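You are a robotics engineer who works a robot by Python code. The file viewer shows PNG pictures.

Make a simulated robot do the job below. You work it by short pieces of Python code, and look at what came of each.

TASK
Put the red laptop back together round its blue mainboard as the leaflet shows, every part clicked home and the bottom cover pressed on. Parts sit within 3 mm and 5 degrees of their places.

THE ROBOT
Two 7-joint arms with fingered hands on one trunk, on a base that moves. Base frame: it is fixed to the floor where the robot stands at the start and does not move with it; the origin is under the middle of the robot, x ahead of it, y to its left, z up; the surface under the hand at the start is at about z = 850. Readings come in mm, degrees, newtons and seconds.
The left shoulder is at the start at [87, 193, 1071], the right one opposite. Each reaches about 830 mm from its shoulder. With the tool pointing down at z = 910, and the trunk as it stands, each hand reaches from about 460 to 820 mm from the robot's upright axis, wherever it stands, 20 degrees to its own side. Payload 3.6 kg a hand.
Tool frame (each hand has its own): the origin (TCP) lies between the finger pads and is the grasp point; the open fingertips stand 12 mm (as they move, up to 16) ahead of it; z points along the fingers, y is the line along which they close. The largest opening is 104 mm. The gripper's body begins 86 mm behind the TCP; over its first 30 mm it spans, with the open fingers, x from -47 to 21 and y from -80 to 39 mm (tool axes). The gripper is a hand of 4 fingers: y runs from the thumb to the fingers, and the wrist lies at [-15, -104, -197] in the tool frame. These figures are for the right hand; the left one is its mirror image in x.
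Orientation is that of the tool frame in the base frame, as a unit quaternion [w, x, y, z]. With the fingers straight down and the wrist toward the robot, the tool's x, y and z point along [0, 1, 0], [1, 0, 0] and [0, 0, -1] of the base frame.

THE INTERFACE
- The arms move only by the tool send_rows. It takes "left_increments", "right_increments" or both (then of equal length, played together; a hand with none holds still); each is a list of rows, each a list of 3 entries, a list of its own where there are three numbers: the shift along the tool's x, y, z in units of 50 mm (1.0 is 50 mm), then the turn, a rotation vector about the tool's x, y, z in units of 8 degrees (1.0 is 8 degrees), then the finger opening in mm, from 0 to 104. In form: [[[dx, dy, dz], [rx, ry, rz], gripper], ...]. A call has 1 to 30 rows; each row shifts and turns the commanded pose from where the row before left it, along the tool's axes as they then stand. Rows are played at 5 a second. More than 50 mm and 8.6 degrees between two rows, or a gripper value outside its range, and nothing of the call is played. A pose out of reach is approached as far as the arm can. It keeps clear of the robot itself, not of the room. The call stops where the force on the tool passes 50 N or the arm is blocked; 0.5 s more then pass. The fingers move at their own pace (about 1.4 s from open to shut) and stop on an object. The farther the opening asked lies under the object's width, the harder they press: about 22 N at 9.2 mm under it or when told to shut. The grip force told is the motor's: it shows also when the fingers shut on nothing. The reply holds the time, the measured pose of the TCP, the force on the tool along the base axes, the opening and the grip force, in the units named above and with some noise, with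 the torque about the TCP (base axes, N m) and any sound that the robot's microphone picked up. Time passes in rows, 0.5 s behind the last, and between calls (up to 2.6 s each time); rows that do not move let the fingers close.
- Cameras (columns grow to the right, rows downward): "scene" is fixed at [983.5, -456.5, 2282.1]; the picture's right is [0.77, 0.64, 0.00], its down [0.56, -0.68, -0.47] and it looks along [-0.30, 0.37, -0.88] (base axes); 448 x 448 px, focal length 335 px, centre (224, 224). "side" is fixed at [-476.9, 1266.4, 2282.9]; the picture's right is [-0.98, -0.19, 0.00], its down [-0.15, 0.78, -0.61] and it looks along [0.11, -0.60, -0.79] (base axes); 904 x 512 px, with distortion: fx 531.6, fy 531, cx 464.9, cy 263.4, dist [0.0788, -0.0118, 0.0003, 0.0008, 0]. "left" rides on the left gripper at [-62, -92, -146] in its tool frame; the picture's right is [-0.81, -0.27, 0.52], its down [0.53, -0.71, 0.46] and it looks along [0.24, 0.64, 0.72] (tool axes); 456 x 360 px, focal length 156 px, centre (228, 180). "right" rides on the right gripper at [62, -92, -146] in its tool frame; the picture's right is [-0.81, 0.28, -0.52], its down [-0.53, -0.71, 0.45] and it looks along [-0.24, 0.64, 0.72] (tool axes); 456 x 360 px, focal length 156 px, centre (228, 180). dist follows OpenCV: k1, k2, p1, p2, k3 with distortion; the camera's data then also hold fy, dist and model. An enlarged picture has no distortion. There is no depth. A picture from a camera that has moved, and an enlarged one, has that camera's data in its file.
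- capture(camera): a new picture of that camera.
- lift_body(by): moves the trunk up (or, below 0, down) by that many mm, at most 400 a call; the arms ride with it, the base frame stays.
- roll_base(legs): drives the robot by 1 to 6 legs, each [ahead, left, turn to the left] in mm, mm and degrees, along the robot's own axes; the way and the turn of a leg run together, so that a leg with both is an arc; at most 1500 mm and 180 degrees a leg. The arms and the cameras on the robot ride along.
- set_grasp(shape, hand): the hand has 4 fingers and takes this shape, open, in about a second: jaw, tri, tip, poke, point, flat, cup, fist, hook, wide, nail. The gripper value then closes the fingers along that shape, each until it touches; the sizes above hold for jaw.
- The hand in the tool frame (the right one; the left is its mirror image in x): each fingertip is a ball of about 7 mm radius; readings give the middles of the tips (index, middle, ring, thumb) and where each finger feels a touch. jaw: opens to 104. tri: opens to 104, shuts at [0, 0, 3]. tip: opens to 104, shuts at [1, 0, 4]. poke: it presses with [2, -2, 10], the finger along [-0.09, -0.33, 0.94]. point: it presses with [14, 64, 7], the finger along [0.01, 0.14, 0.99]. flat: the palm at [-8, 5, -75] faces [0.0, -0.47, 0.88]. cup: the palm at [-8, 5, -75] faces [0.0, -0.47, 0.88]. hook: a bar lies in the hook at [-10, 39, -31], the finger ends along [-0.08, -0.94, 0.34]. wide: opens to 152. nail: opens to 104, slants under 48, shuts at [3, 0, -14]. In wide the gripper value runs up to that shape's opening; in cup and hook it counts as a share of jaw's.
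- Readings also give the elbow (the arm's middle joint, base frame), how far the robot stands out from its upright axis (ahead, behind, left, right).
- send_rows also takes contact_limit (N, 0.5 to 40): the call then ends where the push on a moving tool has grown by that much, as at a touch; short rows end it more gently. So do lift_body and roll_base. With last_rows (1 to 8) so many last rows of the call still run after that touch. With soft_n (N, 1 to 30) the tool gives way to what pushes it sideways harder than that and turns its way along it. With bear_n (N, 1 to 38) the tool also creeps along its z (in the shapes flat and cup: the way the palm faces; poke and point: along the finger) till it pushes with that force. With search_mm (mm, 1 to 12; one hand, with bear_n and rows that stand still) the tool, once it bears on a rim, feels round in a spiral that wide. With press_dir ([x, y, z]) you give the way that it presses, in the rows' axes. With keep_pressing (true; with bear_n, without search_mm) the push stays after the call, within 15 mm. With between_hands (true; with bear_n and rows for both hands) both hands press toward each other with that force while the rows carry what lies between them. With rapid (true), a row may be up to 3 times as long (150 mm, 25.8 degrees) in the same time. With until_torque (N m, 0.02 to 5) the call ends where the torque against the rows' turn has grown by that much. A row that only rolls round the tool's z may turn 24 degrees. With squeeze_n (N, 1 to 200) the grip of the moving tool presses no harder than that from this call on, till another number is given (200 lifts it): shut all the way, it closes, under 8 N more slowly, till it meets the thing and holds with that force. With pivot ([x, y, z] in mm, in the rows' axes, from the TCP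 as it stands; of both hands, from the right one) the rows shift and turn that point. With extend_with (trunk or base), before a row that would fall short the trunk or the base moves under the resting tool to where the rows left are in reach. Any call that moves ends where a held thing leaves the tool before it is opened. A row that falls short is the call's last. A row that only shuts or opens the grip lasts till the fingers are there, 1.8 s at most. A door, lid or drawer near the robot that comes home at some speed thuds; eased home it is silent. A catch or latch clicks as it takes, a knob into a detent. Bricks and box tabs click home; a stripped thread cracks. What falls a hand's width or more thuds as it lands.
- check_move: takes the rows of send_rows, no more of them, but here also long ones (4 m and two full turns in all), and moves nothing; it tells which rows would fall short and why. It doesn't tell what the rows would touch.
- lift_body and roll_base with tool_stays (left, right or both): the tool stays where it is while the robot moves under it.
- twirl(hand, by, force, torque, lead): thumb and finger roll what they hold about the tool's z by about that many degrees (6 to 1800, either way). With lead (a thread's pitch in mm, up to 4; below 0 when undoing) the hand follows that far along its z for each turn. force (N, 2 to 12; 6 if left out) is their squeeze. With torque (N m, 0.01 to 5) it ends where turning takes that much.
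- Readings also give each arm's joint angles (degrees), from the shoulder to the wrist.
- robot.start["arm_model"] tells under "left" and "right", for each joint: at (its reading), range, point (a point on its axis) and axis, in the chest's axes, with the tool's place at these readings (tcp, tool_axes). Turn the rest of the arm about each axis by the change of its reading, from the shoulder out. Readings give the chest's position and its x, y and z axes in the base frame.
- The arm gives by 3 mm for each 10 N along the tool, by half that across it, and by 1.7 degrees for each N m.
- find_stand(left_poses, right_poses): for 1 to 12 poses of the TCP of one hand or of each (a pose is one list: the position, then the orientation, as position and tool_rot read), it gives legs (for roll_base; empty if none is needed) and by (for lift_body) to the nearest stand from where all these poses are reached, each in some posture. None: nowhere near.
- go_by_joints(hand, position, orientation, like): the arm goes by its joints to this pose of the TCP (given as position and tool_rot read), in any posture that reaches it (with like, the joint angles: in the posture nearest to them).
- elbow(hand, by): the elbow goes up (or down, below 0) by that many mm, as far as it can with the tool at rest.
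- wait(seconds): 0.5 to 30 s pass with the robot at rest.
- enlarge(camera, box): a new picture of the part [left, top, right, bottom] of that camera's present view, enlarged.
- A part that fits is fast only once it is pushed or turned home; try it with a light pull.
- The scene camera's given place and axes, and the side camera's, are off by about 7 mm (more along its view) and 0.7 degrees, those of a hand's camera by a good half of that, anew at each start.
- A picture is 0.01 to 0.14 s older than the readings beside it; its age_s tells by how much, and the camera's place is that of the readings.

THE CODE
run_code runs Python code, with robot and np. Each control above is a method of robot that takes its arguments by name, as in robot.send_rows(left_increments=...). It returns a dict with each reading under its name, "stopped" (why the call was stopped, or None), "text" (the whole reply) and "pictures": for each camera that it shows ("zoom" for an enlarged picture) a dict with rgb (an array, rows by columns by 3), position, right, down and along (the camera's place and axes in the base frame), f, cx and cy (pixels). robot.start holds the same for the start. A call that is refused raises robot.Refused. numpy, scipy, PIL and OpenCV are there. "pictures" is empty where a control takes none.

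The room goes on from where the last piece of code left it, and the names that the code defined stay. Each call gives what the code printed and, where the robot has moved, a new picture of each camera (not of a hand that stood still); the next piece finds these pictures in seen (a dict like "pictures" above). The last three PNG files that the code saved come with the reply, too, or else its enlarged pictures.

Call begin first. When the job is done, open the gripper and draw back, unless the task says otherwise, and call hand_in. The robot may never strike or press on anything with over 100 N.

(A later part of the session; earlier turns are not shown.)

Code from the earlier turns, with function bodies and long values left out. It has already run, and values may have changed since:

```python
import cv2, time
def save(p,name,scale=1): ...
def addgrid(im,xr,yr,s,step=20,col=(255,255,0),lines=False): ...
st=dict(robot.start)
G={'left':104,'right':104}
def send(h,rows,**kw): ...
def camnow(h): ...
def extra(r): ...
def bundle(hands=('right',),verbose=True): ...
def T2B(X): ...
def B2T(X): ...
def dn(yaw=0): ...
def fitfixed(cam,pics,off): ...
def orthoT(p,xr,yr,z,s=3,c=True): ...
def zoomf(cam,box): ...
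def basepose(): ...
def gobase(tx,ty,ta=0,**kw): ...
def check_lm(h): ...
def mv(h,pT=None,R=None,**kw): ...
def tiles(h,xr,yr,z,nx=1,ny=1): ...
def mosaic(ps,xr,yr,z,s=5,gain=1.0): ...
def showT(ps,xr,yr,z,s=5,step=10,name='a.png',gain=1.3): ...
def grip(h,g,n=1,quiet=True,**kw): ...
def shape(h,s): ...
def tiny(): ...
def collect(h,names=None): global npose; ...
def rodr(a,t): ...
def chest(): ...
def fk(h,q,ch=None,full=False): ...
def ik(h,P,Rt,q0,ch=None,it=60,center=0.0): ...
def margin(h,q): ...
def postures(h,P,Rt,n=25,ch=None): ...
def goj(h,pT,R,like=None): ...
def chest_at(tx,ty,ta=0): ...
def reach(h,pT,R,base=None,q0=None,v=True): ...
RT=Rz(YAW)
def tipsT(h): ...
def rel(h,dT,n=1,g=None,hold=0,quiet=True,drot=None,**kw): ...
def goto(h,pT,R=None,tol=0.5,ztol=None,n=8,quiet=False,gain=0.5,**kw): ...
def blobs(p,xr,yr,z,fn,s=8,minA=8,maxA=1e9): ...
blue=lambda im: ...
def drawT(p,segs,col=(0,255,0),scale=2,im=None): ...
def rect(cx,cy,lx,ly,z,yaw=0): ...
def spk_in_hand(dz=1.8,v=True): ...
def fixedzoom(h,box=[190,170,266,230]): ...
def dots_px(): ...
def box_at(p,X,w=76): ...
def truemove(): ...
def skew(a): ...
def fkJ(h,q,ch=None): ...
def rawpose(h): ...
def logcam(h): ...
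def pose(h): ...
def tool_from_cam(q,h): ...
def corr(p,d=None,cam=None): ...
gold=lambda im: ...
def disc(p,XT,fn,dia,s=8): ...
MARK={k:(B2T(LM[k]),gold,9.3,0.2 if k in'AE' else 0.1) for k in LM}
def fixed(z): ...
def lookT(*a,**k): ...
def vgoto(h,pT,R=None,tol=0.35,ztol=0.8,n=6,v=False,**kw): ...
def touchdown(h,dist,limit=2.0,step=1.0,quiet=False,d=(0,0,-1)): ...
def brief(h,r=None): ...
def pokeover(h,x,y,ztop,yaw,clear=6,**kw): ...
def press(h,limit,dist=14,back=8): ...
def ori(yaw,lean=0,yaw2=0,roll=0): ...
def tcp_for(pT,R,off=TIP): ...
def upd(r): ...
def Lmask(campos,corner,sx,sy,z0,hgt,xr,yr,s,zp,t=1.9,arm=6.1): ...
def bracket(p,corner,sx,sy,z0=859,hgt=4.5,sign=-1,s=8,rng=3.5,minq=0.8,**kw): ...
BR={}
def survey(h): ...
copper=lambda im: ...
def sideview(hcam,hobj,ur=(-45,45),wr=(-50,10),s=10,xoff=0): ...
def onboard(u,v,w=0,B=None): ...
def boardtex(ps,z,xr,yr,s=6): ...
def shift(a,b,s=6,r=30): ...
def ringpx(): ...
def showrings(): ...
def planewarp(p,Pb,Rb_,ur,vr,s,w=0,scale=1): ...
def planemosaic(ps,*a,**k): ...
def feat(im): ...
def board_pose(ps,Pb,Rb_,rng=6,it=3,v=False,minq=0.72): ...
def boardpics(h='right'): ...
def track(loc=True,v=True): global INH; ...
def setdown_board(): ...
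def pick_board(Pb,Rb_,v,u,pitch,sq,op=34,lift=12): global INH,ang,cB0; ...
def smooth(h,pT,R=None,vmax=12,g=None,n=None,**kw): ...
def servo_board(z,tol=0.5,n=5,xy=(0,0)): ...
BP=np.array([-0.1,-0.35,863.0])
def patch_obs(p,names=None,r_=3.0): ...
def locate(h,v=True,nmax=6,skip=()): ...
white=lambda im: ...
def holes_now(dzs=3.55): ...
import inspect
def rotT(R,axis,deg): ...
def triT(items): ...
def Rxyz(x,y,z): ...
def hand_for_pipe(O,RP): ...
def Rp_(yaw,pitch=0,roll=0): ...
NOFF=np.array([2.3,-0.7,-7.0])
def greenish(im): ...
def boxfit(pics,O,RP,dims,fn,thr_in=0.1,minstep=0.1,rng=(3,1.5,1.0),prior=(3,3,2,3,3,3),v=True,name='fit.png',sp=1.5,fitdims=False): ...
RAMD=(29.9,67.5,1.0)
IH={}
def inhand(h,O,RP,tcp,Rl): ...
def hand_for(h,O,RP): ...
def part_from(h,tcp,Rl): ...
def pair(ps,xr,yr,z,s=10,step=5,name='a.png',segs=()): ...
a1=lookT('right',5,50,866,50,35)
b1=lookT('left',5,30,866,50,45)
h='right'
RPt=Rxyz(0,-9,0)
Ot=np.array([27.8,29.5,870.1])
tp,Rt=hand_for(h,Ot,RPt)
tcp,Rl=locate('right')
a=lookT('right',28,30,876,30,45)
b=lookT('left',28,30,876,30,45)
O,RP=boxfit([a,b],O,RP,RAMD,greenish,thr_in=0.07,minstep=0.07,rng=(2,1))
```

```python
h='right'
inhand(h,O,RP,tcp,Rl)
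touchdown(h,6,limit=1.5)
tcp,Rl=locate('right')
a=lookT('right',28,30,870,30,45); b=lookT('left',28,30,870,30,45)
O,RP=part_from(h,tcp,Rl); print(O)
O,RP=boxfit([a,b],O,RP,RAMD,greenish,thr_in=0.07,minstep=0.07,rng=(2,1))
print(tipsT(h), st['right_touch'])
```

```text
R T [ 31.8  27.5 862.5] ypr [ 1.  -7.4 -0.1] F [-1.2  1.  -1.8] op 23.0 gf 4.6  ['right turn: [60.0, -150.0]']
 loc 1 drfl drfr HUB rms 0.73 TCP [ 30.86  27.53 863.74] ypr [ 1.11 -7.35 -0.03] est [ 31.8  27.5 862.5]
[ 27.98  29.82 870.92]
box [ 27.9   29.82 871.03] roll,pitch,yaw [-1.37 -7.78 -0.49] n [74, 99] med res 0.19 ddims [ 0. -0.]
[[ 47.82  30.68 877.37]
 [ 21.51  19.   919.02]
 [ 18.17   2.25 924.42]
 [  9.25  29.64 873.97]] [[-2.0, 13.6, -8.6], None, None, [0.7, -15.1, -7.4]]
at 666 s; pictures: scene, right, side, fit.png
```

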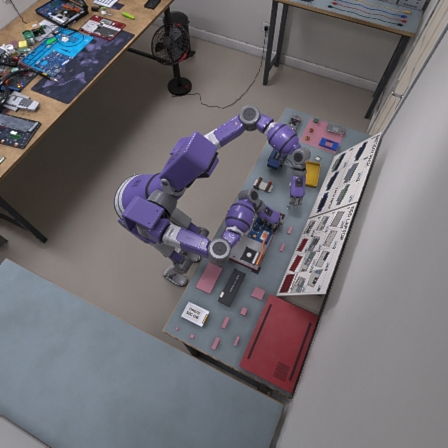

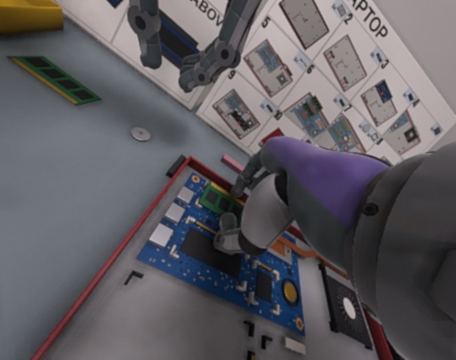

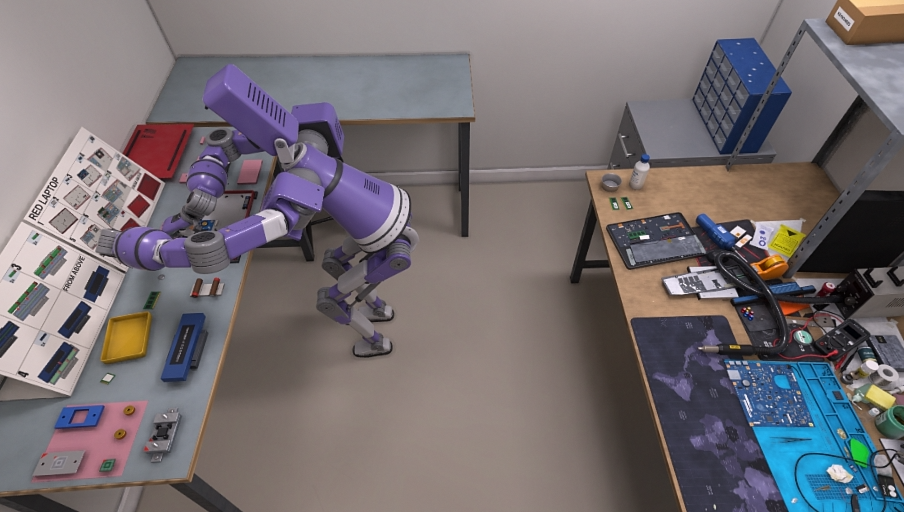

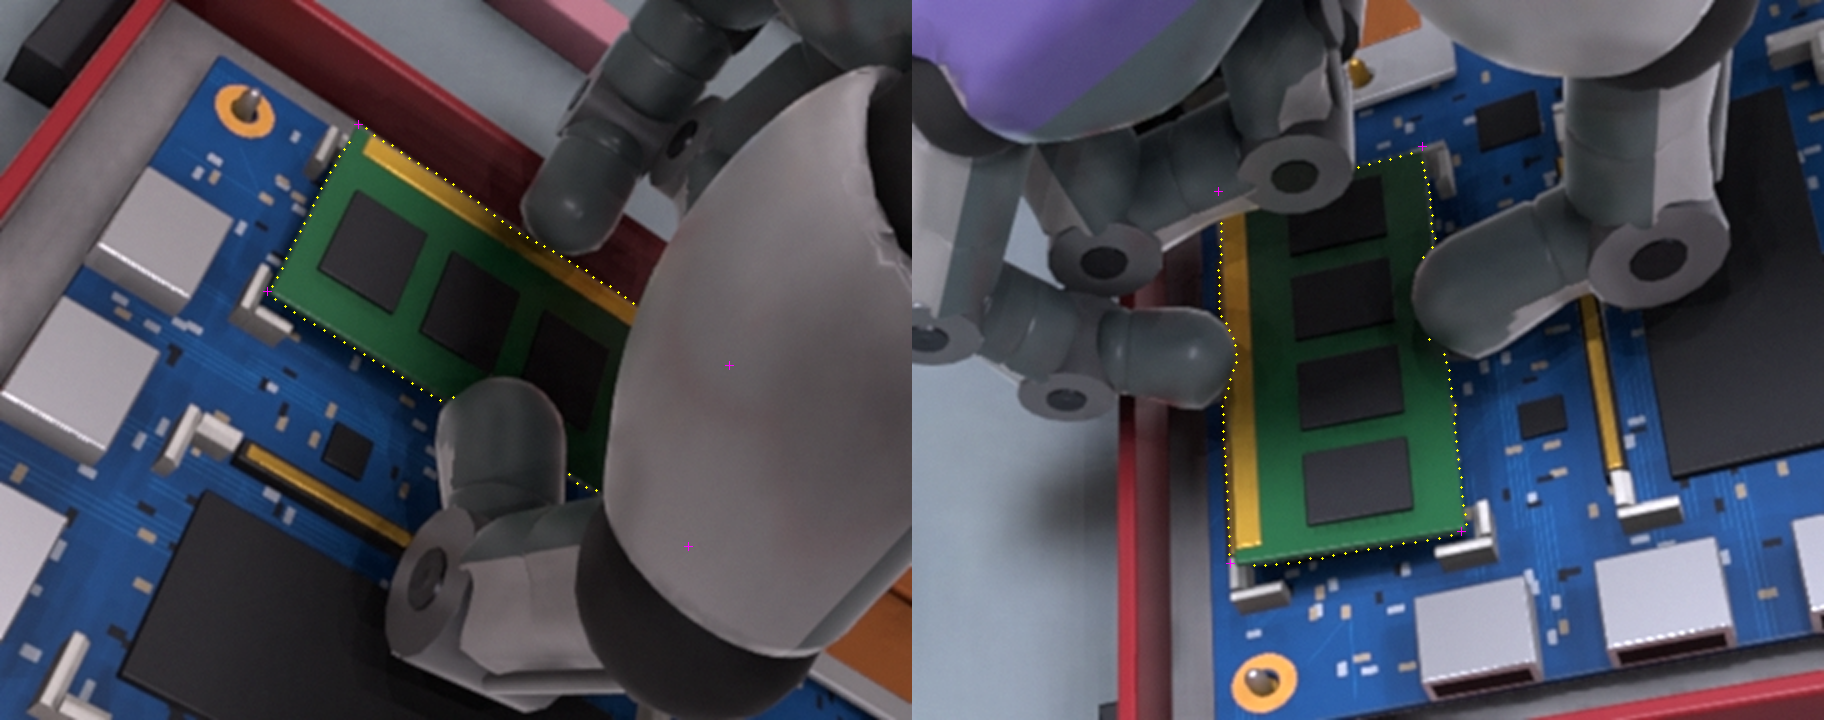

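```python
h='right'
touchdown(h,1.5,limit=1.5,step=0.5)
print(st['right_touch'])
b=lookT('left',28,30,870,30,45); save(b,'l0.png',2)
r=send(h,[[[0,0,0],[0,0,0],28]]*2); G[h]=28; brief(h,r)
b=lookT('left',28,30,870,30,45); save(b,'l1.png',2)
a=lookT('right',28,30,870,30,45); save(a,'r1.png',2)
```

```text
R T [ 32.   27.2 860.9] ypr [ 1.  -7.5 -0.1] F [-1.3  0.8  0.1] op 23.0 gf 4.5  ['right turn: [60.0, -150.0]']
[[-2.5, 13.9, -8.0], None, None, [-0.3, -15.2, -7.0]]
R T [ 31.9  27.3 861. ] ypr [ 1.  -7.5 -0.1] F [-0.6 -0.5  0.1] op 26.9 gf 0.0  ['right turn: [60.0, -150.0]']
at 668 s; pictures: scene, right, side, l0.png, l1.png, r1.png
```

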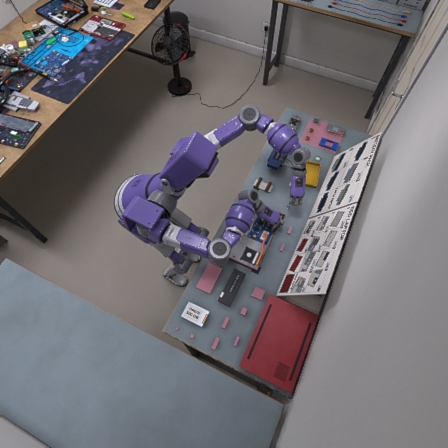

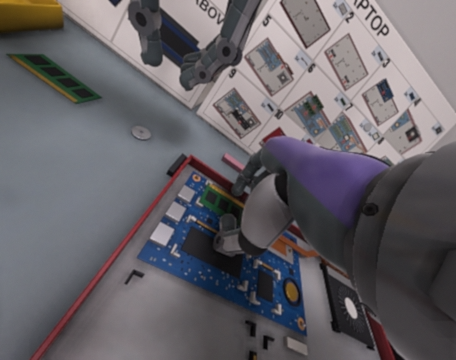

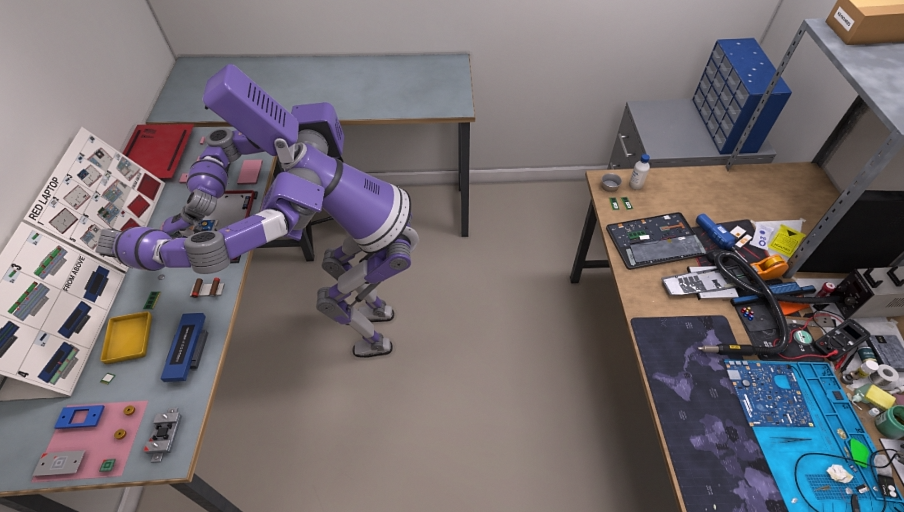

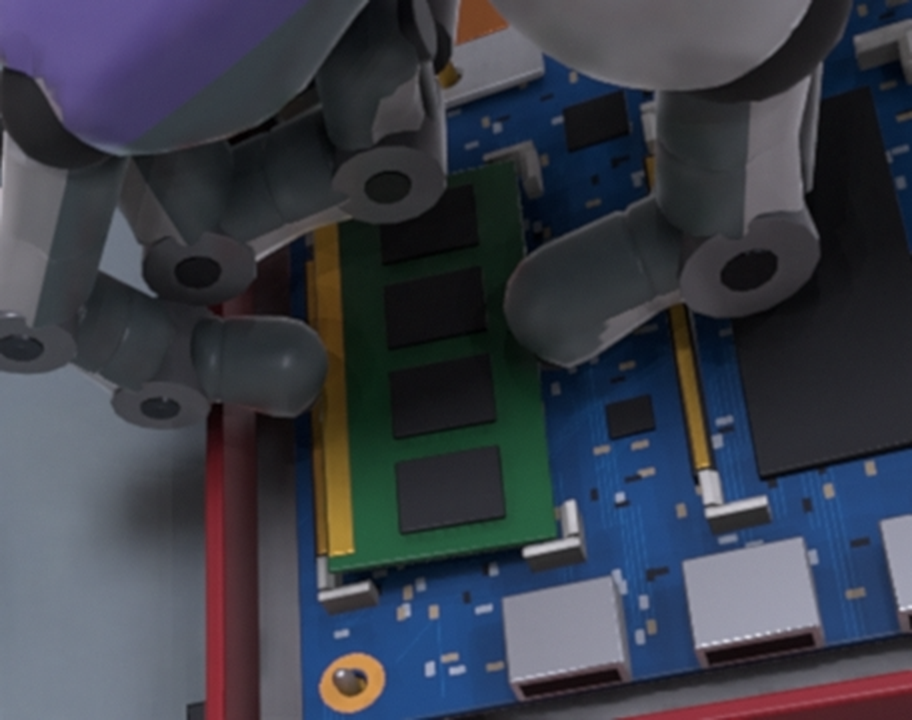

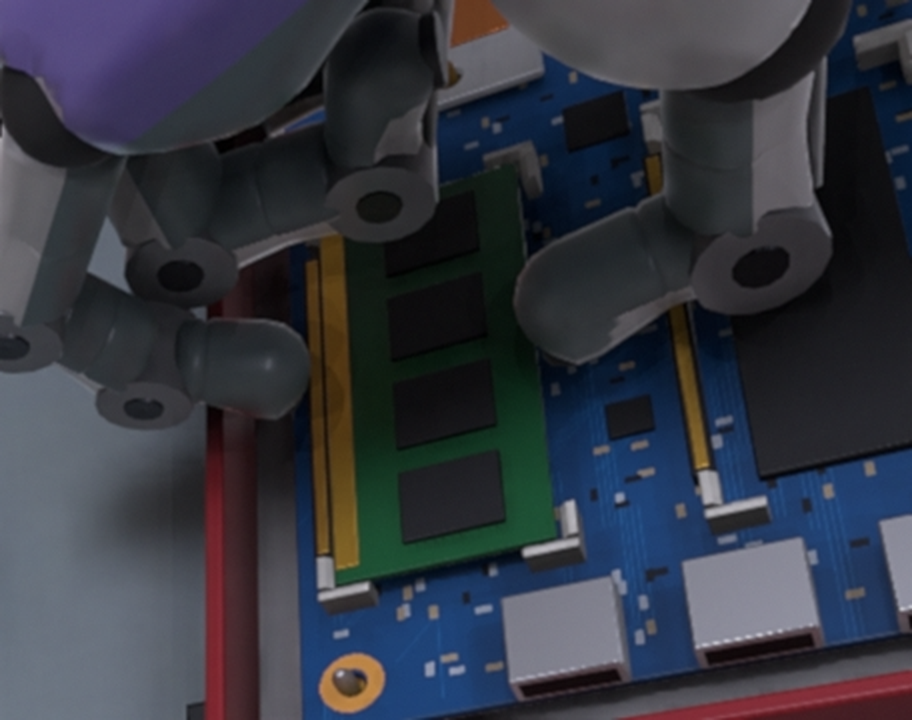

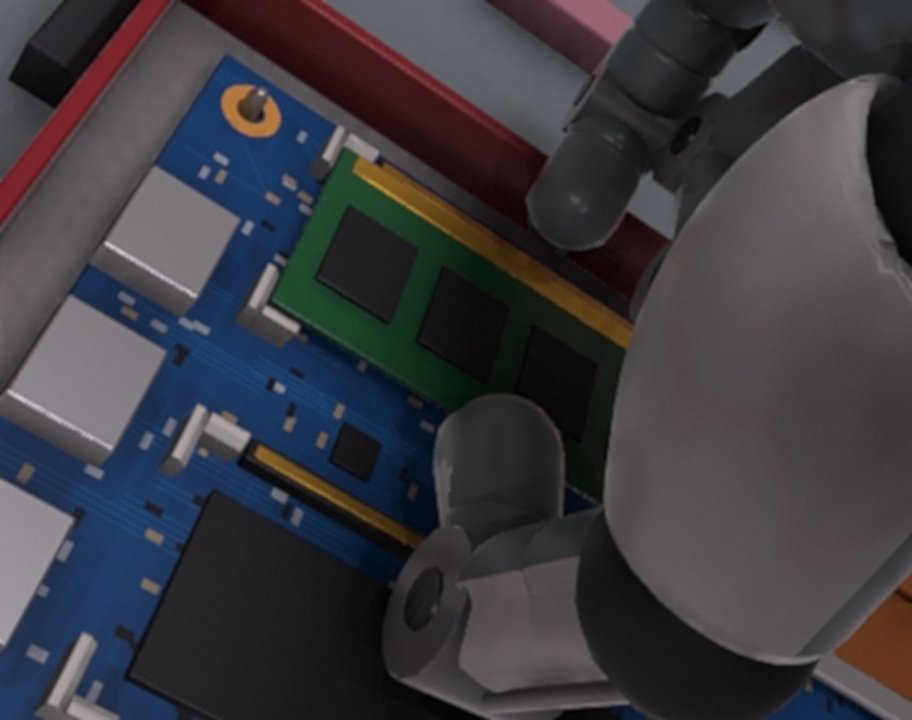

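```python
h='right'
rel(h,(-2,0,0.5),n=2,g=31); G[h]=31
rel(h,(-1,0,25),n=5)
mv(h,(15,10,940),dn(0),step=15)
shape(h,'poke'); G[h]=0; grip(h,0,2)
locate('right'); locate('left')
a=lookT('right',28,30,866,30,45); b=lookT('left',28,30,866,30,45)
O,RP=boxfit([a,b],(27.85,29.5,866),np.eye(3),RAMD,greenish,thr_in=0.07,minstep=0.07,rng=(2,1))
```

```text
R T [ 14.3  10.9 940.7] ypr [ 0.5 -0.1  0.4] F [-0.9  0.2  0.5] op 30.5 gf 0.1  ['right turn: [70.0, -150.0]']
 loc 10 drfl drfr bafl rms 0.28 TCP [ 14.18   9.55 940.97] ypr [0.52 0.08 0.32] est [ 14.   11.1 940.4]
 loc 10 drfl drnl S1 rms 0.69 TCP [ 70.72 149.94 936.12] ypr [-65.08  -0.01   0.  ] est [ 71.3 150.9 936.8]
box [ 29.38  29.57 866.66] roll,pitch,yaw [0.14 0.93 0.12] n [122, 124] med res 0.06 ddims [ 2.32 -0.  ]
at 673 s; pictures: scene, right, side, fit.png
```

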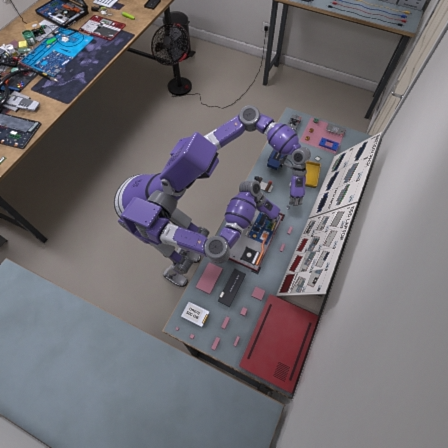

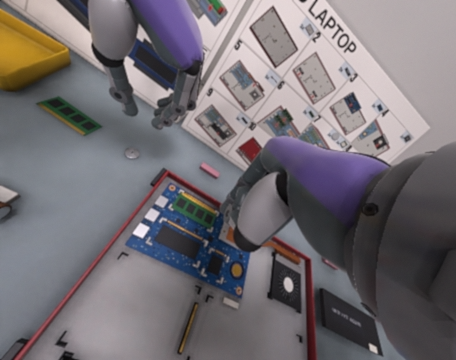

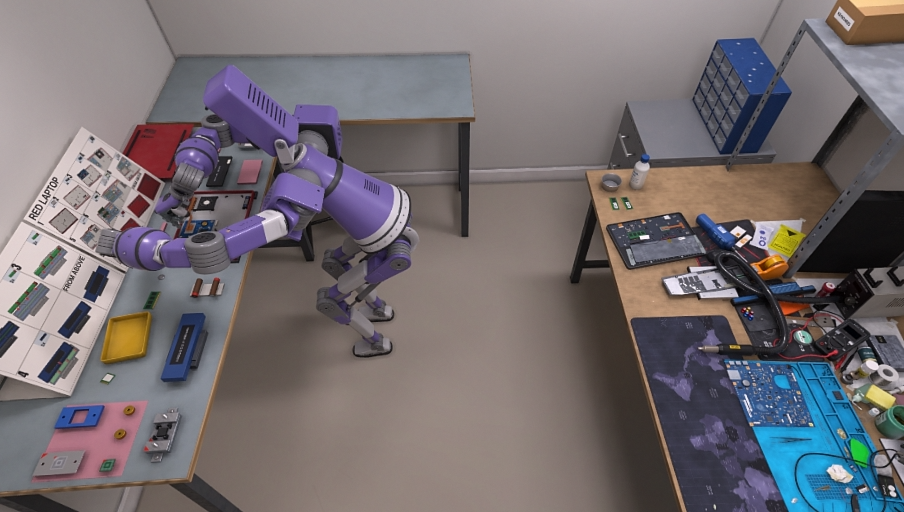

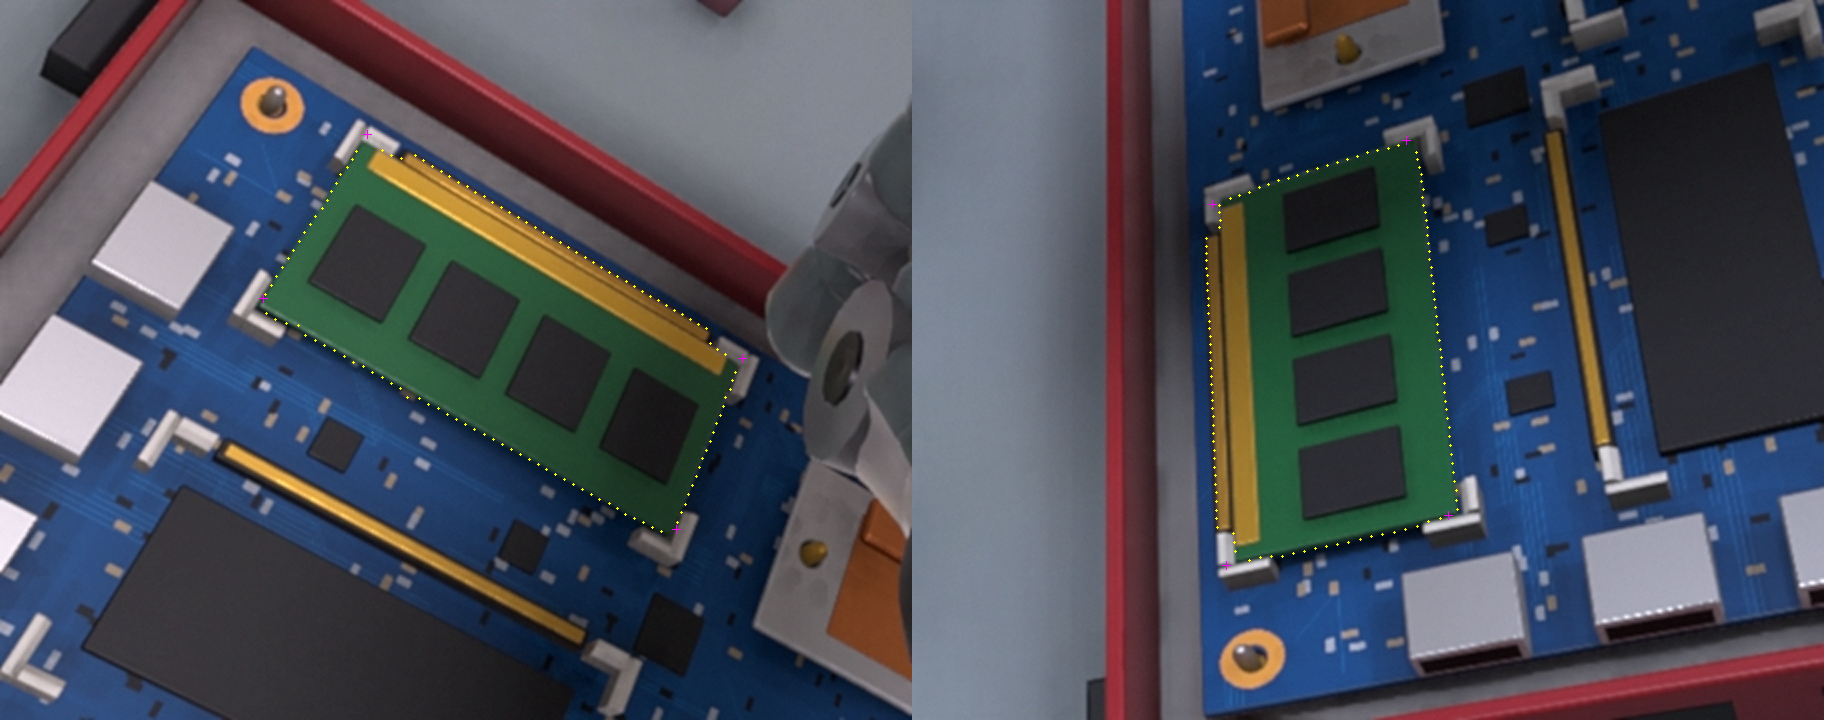

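```python
h='right'
pokeover(h,27,29.5,868,0)
press(h,12,12)
a=lookT('right',28,30,866,30,45); b=lookT('left',28,30,866,30,45)
save(b,'l.png',2)
```

```text
R T [ 27.7  28.1 879.4] ypr [-0.2 -0.3 -0.1] F [ 0.6 -2.2  3.8] op 0.0 gf 0.0 STOP stopped in row 17 (right hand): the force on the tool changed by as much as was asked; the commanded ['right turn: [50.0, -140.0]', 'heard: snap']
at 680 s; pictures: scene, right, side, l.png
```

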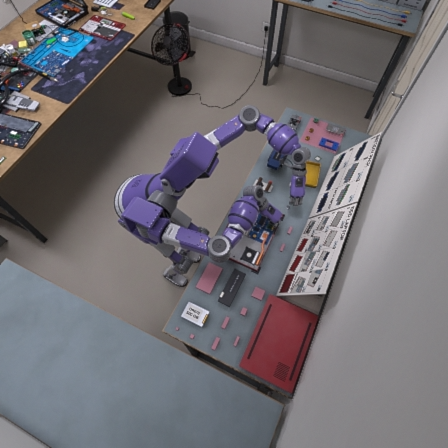

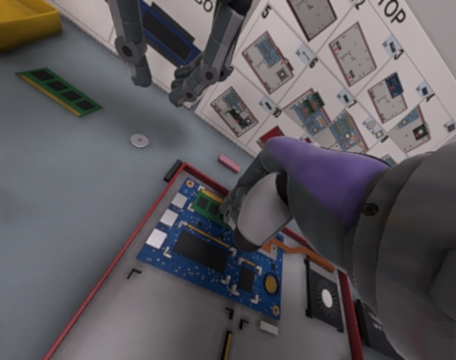

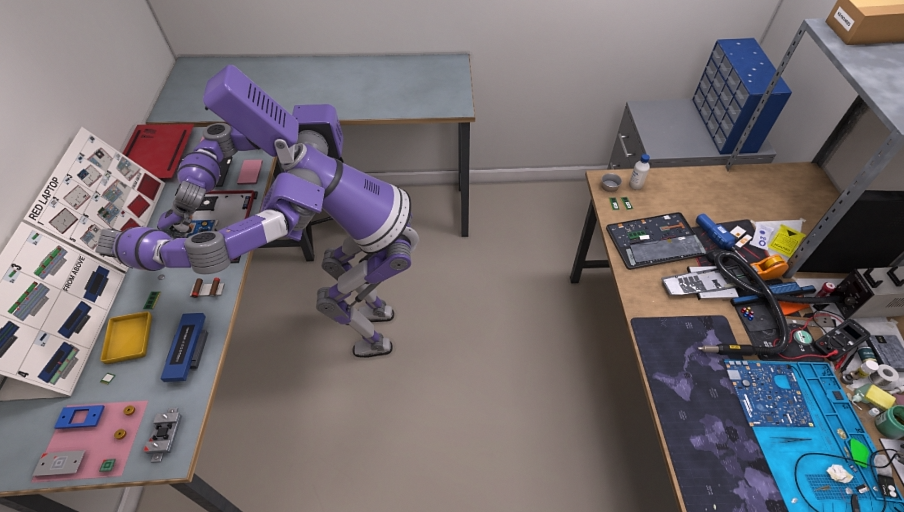

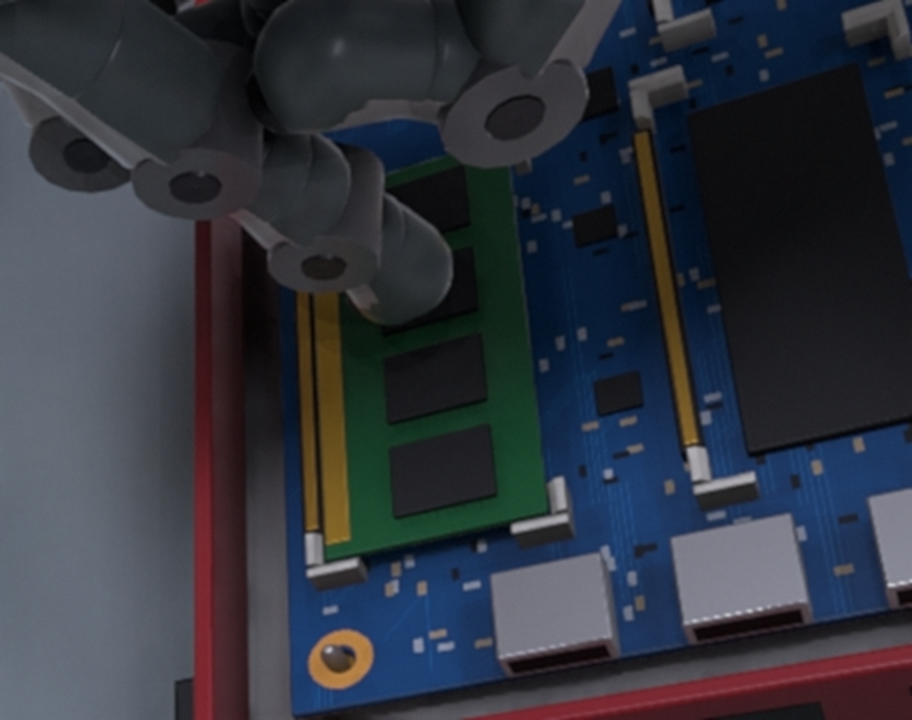

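```python
h='right'
rel(h,(0,0,40),n=3)
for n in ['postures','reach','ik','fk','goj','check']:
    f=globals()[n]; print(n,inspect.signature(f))
am=robot.start['arm_model']
print([j['range'] for j in am['left']['joints']] if 'joints' in am['left'] else am['left'])
print([j['range'] for j in am['right']['joints']])
print(st['left_joint angles'],st['right_joint angles'])
print('left pick'); postures('left',(65,247,843),dn(-3.6))
print('left place'); postures('left',(-22,30,860),dn(180))
print('right place'); postures('right',(-22,30,860),dn(180))
print('right pick'); postures('right',(65,247,843),dn(-3.6))
tiny()
```

```text
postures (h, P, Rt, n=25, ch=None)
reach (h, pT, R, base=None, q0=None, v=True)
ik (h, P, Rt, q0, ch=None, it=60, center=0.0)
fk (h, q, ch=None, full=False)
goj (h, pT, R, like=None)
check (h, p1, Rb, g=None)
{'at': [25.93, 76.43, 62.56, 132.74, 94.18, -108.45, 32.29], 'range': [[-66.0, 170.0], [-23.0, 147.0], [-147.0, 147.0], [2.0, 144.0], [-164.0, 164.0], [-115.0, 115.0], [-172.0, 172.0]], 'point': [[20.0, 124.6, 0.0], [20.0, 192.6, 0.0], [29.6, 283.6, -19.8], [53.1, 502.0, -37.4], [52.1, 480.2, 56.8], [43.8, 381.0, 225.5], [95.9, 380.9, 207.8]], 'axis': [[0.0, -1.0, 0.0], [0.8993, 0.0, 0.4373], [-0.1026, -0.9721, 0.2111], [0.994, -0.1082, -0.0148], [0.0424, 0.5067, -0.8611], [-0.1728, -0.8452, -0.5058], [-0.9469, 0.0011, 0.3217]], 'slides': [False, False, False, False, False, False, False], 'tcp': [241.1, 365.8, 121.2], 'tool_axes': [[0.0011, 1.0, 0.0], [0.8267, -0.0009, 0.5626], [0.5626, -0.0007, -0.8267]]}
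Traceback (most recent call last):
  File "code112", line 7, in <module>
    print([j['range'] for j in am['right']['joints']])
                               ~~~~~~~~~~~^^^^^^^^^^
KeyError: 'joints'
at 681 s; pictures: scene, right, side
```

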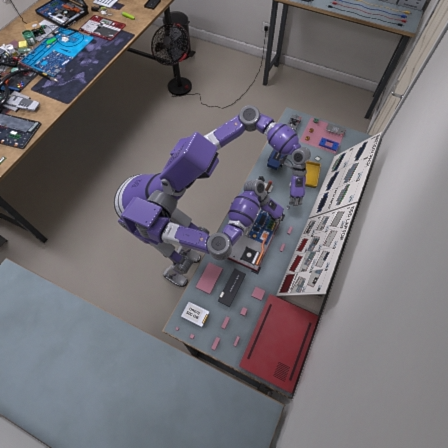

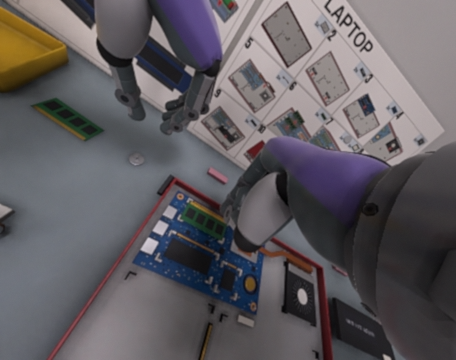

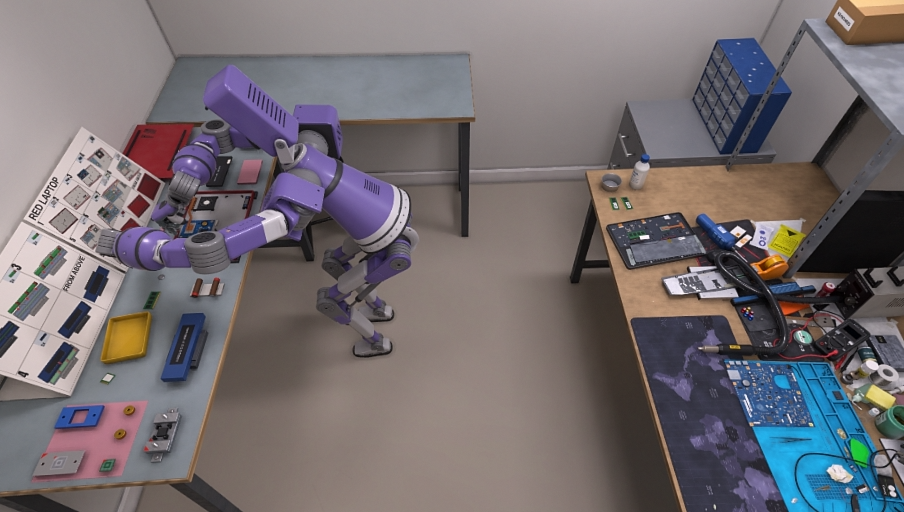

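```python
print(am['right']['range'])
print(st['left_joint angles'],st['right_joint angles'])
def chain(h,wps,base=None,q0=None):
    q=q0
    for pT,yw in wps:
        print(yw,end=' ')
        q,e=reach(h,np.array(pT,float),dn(yw) if np.isscalar(yw) else yw,base=base,q0=q)
    return q
print('LEFT')
chain('left',[((65,247,930),-30),((65,247,843),-3.6),((0,150,930),-45),((-22,80,930),-90),((-22,30,930),-135),((-22,30,930),-180),((-22,30,860),-180)])
print('RIGHT base y=150')
chain('right',[((65,247,930),-3.6),((65,247,843),-3.6),((0,150,930),45),((-22,80,930),90),((-22,30,930),135),((-22,30,930),180),((-22,30,860),180)],base=(-497,150,0))
print(st.get("left joints allow a turn about the tool's z of"))
tiny()
```

```text
[[-66.0, 170.0], [-23.0, 147.0], [-147.0, 147.0], [2.0, 144.0], [-164.0, 164.0], [-115.0, 115.0], [-172.0, 172.0]]
[-19.7, 125.1, 47.7, 83.8, 141.7, -57.3, -56.5] [125.9, -0.7, -81.6, 90.8, 54.1, -97.9, 86.3]
LEFT
-30 l [ 65. 247. 930.] [-16. 109.  50.  92. 112. -52. -17.] err 0.0 marg 38 elbow [-302.  369. 1132.]
-3.6 l [ 65. 247. 843.] [-15. 111.  34. 104.  77. -38.  37.] err 0.0 marg 36 elbow [-295.  366. 1133.]
-45 l [  0. 150. 930.] [-11. 106.  49. 113. 110. -52. -13.] err 0.0 marg 31 elbow [-317.  374. 1132.]
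-90 l [-22.  80. 930.] [-33. 118.  71. 103. 131. -67. -57.] err 0.0 marg 29 elbow [-248.  345. 1126.]
-135 l [-22.  30. 930.] [-41. 137.  79.  87. 138. -90. -92.] err 0.0 marg 10 elbow [-166.  271. 1126.]
-180 l [-22.  30. 930.] [ -39.  147.   75.   80.  134. -110. -128.] err 33.2 marg 0 elbow [-140.  227. 1139.]
-180 l [-22.  30. 860.] [ -46.  147.   73.   81.  128. -104. -130.] err 31.8 marg 0 elbow [-134.  227. 1104.]
RIGHT base y=150
-3.6 r [ 65. 247. 930.] [135.   5. -92.  89.  64. -87.  88.] err 0.0 marg 28 elbow [-102.  -44. 1127.]
-3.6 r [ 65. 247. 843.] [125.   5. -95.  90.  53. -85.  92.] err 0.0 marg 28 elbow [ -96.  -44. 1066.]
45 r [  0. 150. 930.] [122.  36. -76. 116.  73. -71.  36.] err 0.0 marg 28 elbow [-142. -206. 1066.]
90 r [-22.  80. 930.] [115.  45. -66. 106. 106. -76. -30.] err 0.0 marg 38 elbow [-172. -246. 1039.]
135 r [-22.  30. 930.] [125.  40. -81.  87. 128. -97. -82.] err 0.0 marg 18 elbow [-152. -222. 1078.]
180 r [-22.  30. 930.] [ 139.   26. -102.   78.  133. -110. -126.] err 0.0 marg 5 elbow [-125. -157. 1135.]
180 r [-22.  30. 860.] [ 131.   27. -102.   79.  126. -105. -127.] err 0.0 marg 10 elbow [-119. -159. 1095.]
[60.0, -160.0]
at 681 s; pictures: t.png
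```

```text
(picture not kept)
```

```python
mv('left',(-20,200,975),dn(-20),step=25)
rel('right',(-10,-40,20),n=3)
gobase(-470,150,0)
print(basepose())
h='right'
shape(h,'nail'); G[h]=36; grip(h,36,2)
R=Rp_(-3.6,-1.5)
mv(h,(62,215,905),R,step=20)
locate('right'); locate('left')
a=lookT('right',65,247,852,30,45); b=lookT('left',65,247,852,30,45)
O,RP=boxfit([a,b],(64.9,247.5,851.3),Rxyz(0,0,-3.6),RAMD,greenish,thr_in=0.07,minstep=0.07,rng=(4,2,1))
```

```text
L T [-19.6 198.3 974.4] ypr [-19.8   0.1  -0.1] F [-0.  -0.6 -0.1] op 15.0 gf 0.1  ['left turn: [180.0, -160.0]']
base (array([-471.1 ,  154.09]), -0.05000000000000071) None [] [556.0, 284.0, 565.0, 260.0]
(array([-471.1 ,  154.09]), -0.05000000000000071)
R T [ 62.  215.4 903.8] ypr [-3.8 -1.4  0.3] F [-0.2  0.3  0.4] op 35.8 gf 0.1  ['right turn: [100.0, -170.0]']
 loc 1  rms 0.24 TCP [ 60.99 213.27 904.81] ypr [-3.75 -1.45  0.21] est [ 62.  215.4 903.8]
 loc 0  rms None TCP [  6.23 462.06 973.38] ypr [-19.8    0.24  -0.04] est [  6.7 462.2 973.4]
box [ 66.38 246.71 850.14] roll,pitch,yaw [ 0.11  0.14 -3.72] n [124, 124] med res 0.14 ddims [-0.  0.]
at 691 s; pictures: scene, right, left, side, fit.png
```

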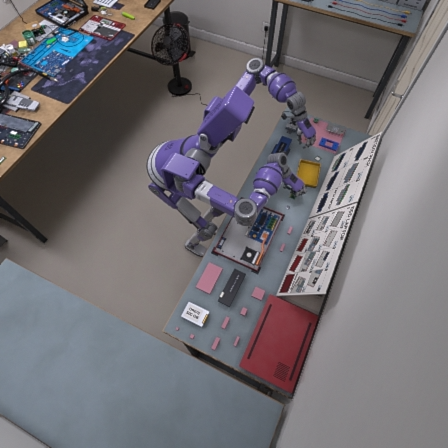

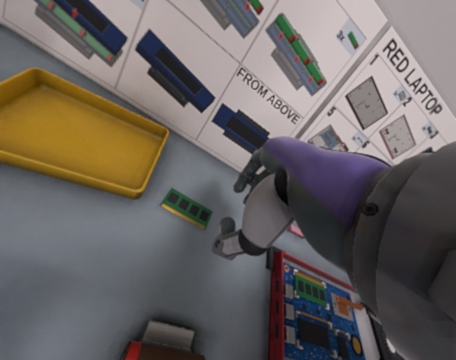

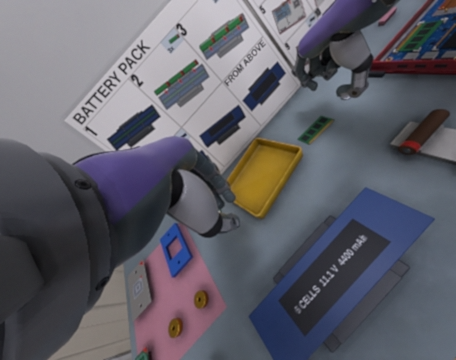

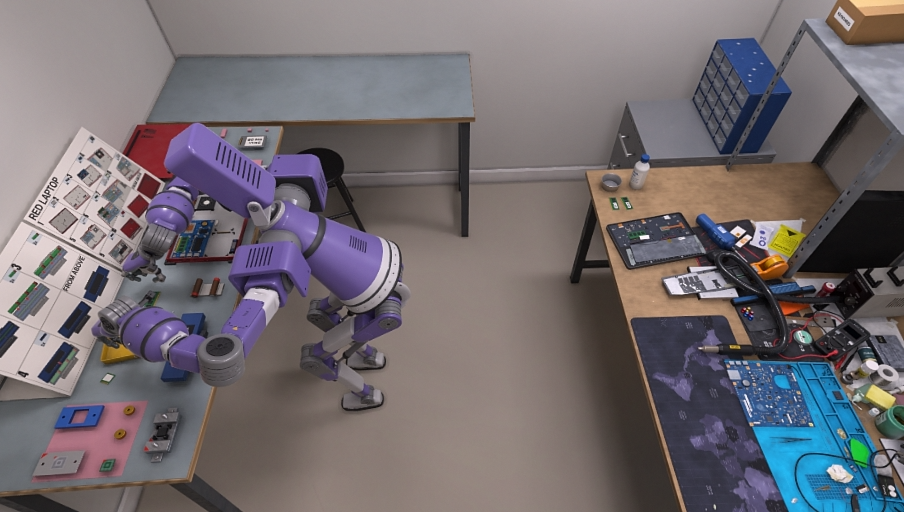

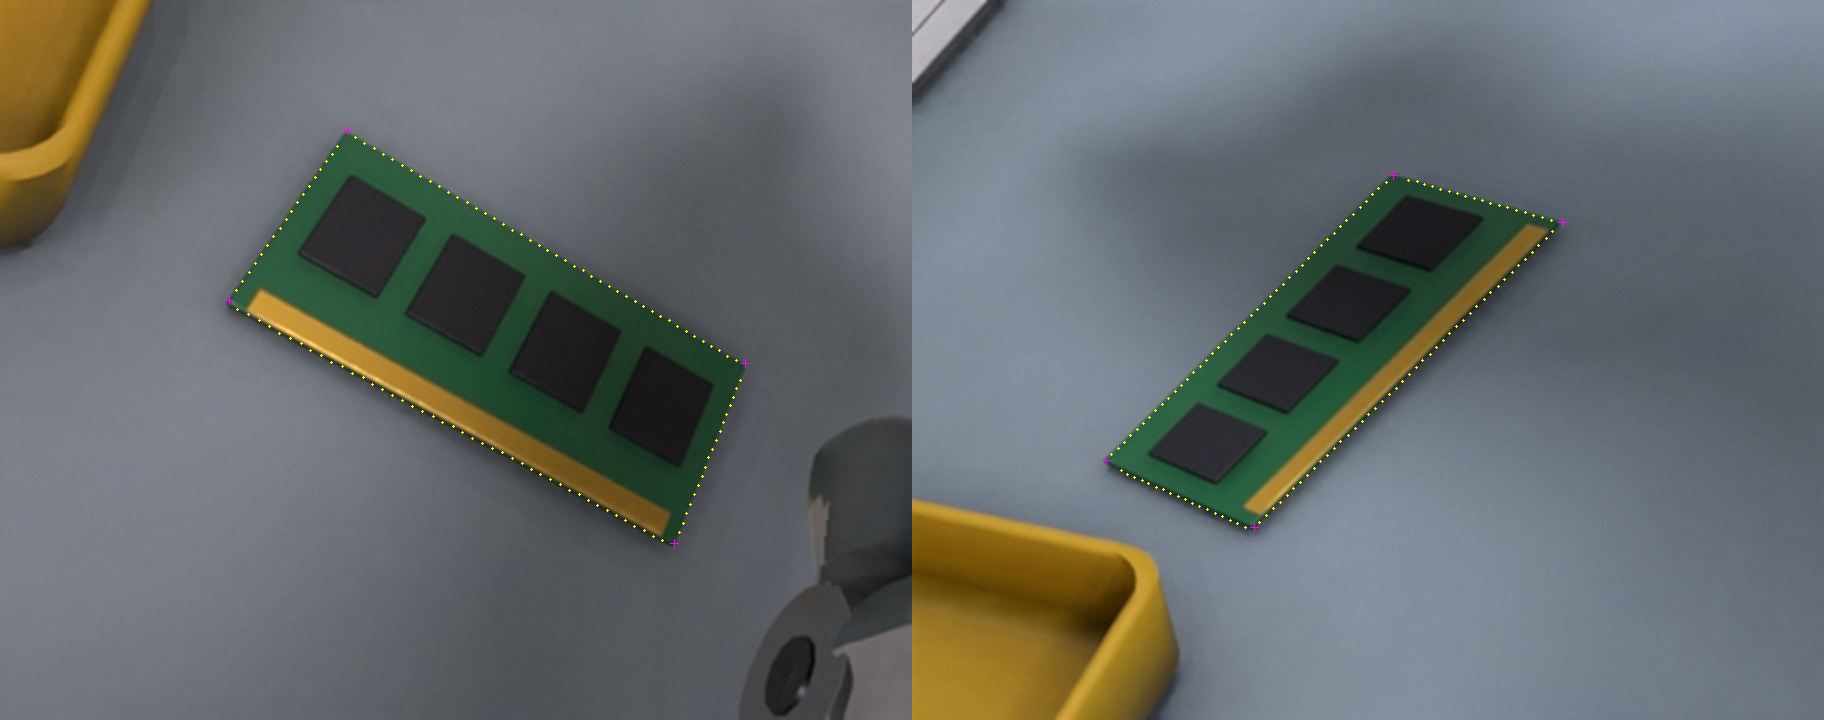

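```python
def nail_align(h,xy,yaw,dims,fn,ztop,ybox=None,**kw):
    R=Rp_(yaw,-1.5); off=NOFF*np.array([1 if h=='right' else -1,1,1])
    tp=tcp_for(np.array([xy[0],xy[1],850.3]),R,off)
    mv(h,tp+[0,0,25],R,step=15)
    goto(h,tp+[0,0,7],R,n=3)
    tcp,Rl=locate(h)
    a=lookT(h,xy[0],xy[1],ztop,35,45)
    O,RP=boxfit([a],(xy[0],xy[1],ztop),Rxyz(0,0,yaw if ybox is None else ybox),dims,fn,prior=(3,3,0.02,0.05,0.05,3),rng=(4,2,1),**kw)
    want=tcp_for(np.array([O[0],O[1],850.3]),R,off); d=want-tcp; print('corr',d)
    return d,O,RP
def nail_shut(h,d):
    rel(h,(d[0],d[1],-2),n=2)
    touchdown(h,9,limit=2.5)
    r=send(h,[[[0,0,0],[0,0,0],0]]*3,squeeze_n=5,bear_n=3); G[h]=0
    brief(h,r); print(st[h+'_touch'])
d,O,RP=nail_align('right',(66.5,248.0),-3.7,RAMD,greenish,851.3,thr_in=0.07,minstep=0.07)
if np.abs(d[:2]).max()<4:
    nail_shut('right',d)
    rel('right',(0,0,16),n=4,quiet=False)
    rel('right',(0,0,30),n=4,quiet=False); print(st['right_touch'])
    b=lookT('left',65,247,895,40,45); save(b,'l.png',2)
```

```text
R T [ 66.9 246.4 870.7] ypr [-3.7 -1.5 -0.2] F [-0.1  1.5  0.5] op 35.8 gf 0.1  ['right turn: [80.0, -160.0]']
it 2 R T [ 66.9 245.1 850.2] ypr [-3.6 -1.3  0.3] F [-0.6  0.5  0.9] op 35.8 gf 0.1  ['right turn: [80.0, -160.0]']
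 loc 1  rms 0.17 TCP [ 66.34 243.86 851.68] ypr [-3.68 -1.3   0.2 ] est [ 66.9 245.1 850.2]
box [ 66.18 247.35 851.3 ] roll,pitch,yaw [-0.1   1.51 -3.77] n [83] med res 0.06 ddims [-0. -0.]
corr [ 0.57  1.13 -8.36]
R T [ 67.  247.1 842.9] ypr [-3.7 -1.1  0.2] F [1.3 0.8 1.5] op 35.8 gf 0.0 STOP stopped in row 8 (right hand): the force on the tool changed by as much as was asked; the commanded  ['right turn: [80.0, -150.0]']
R T [ 66.9 246.8 843.2] ypr [-3.7 -1.3  0.2] F [-0.   0.3  3.6] op 23.4 gf 4.5  ['right turn: [80.0, -150.0]']
[[-2.9, 14.0, -8.5], None, None, [2.5, -15.7, -9.0]]
R T [ 67.1 245.5 858.3] ypr [-3.7 -1.3  0.2] F [-0.  -0.6  0.4] op 22.5 gf 5.0  ['right turn: [80.0, -150.0]']
R T [ 67.  246.4 887.8] ypr [-3.7 -1.3  0.3] F [-0.3 -0.2 -0.2] op 22.5 gf 4.6  ['right turn: [80.0, -150.0]']
[[-1.2, 13.0, -7.7], None, None, [2.4, -15.9, -8.4]]
at 701 s; pictures: scene, right, side, fit.png, l.png
```

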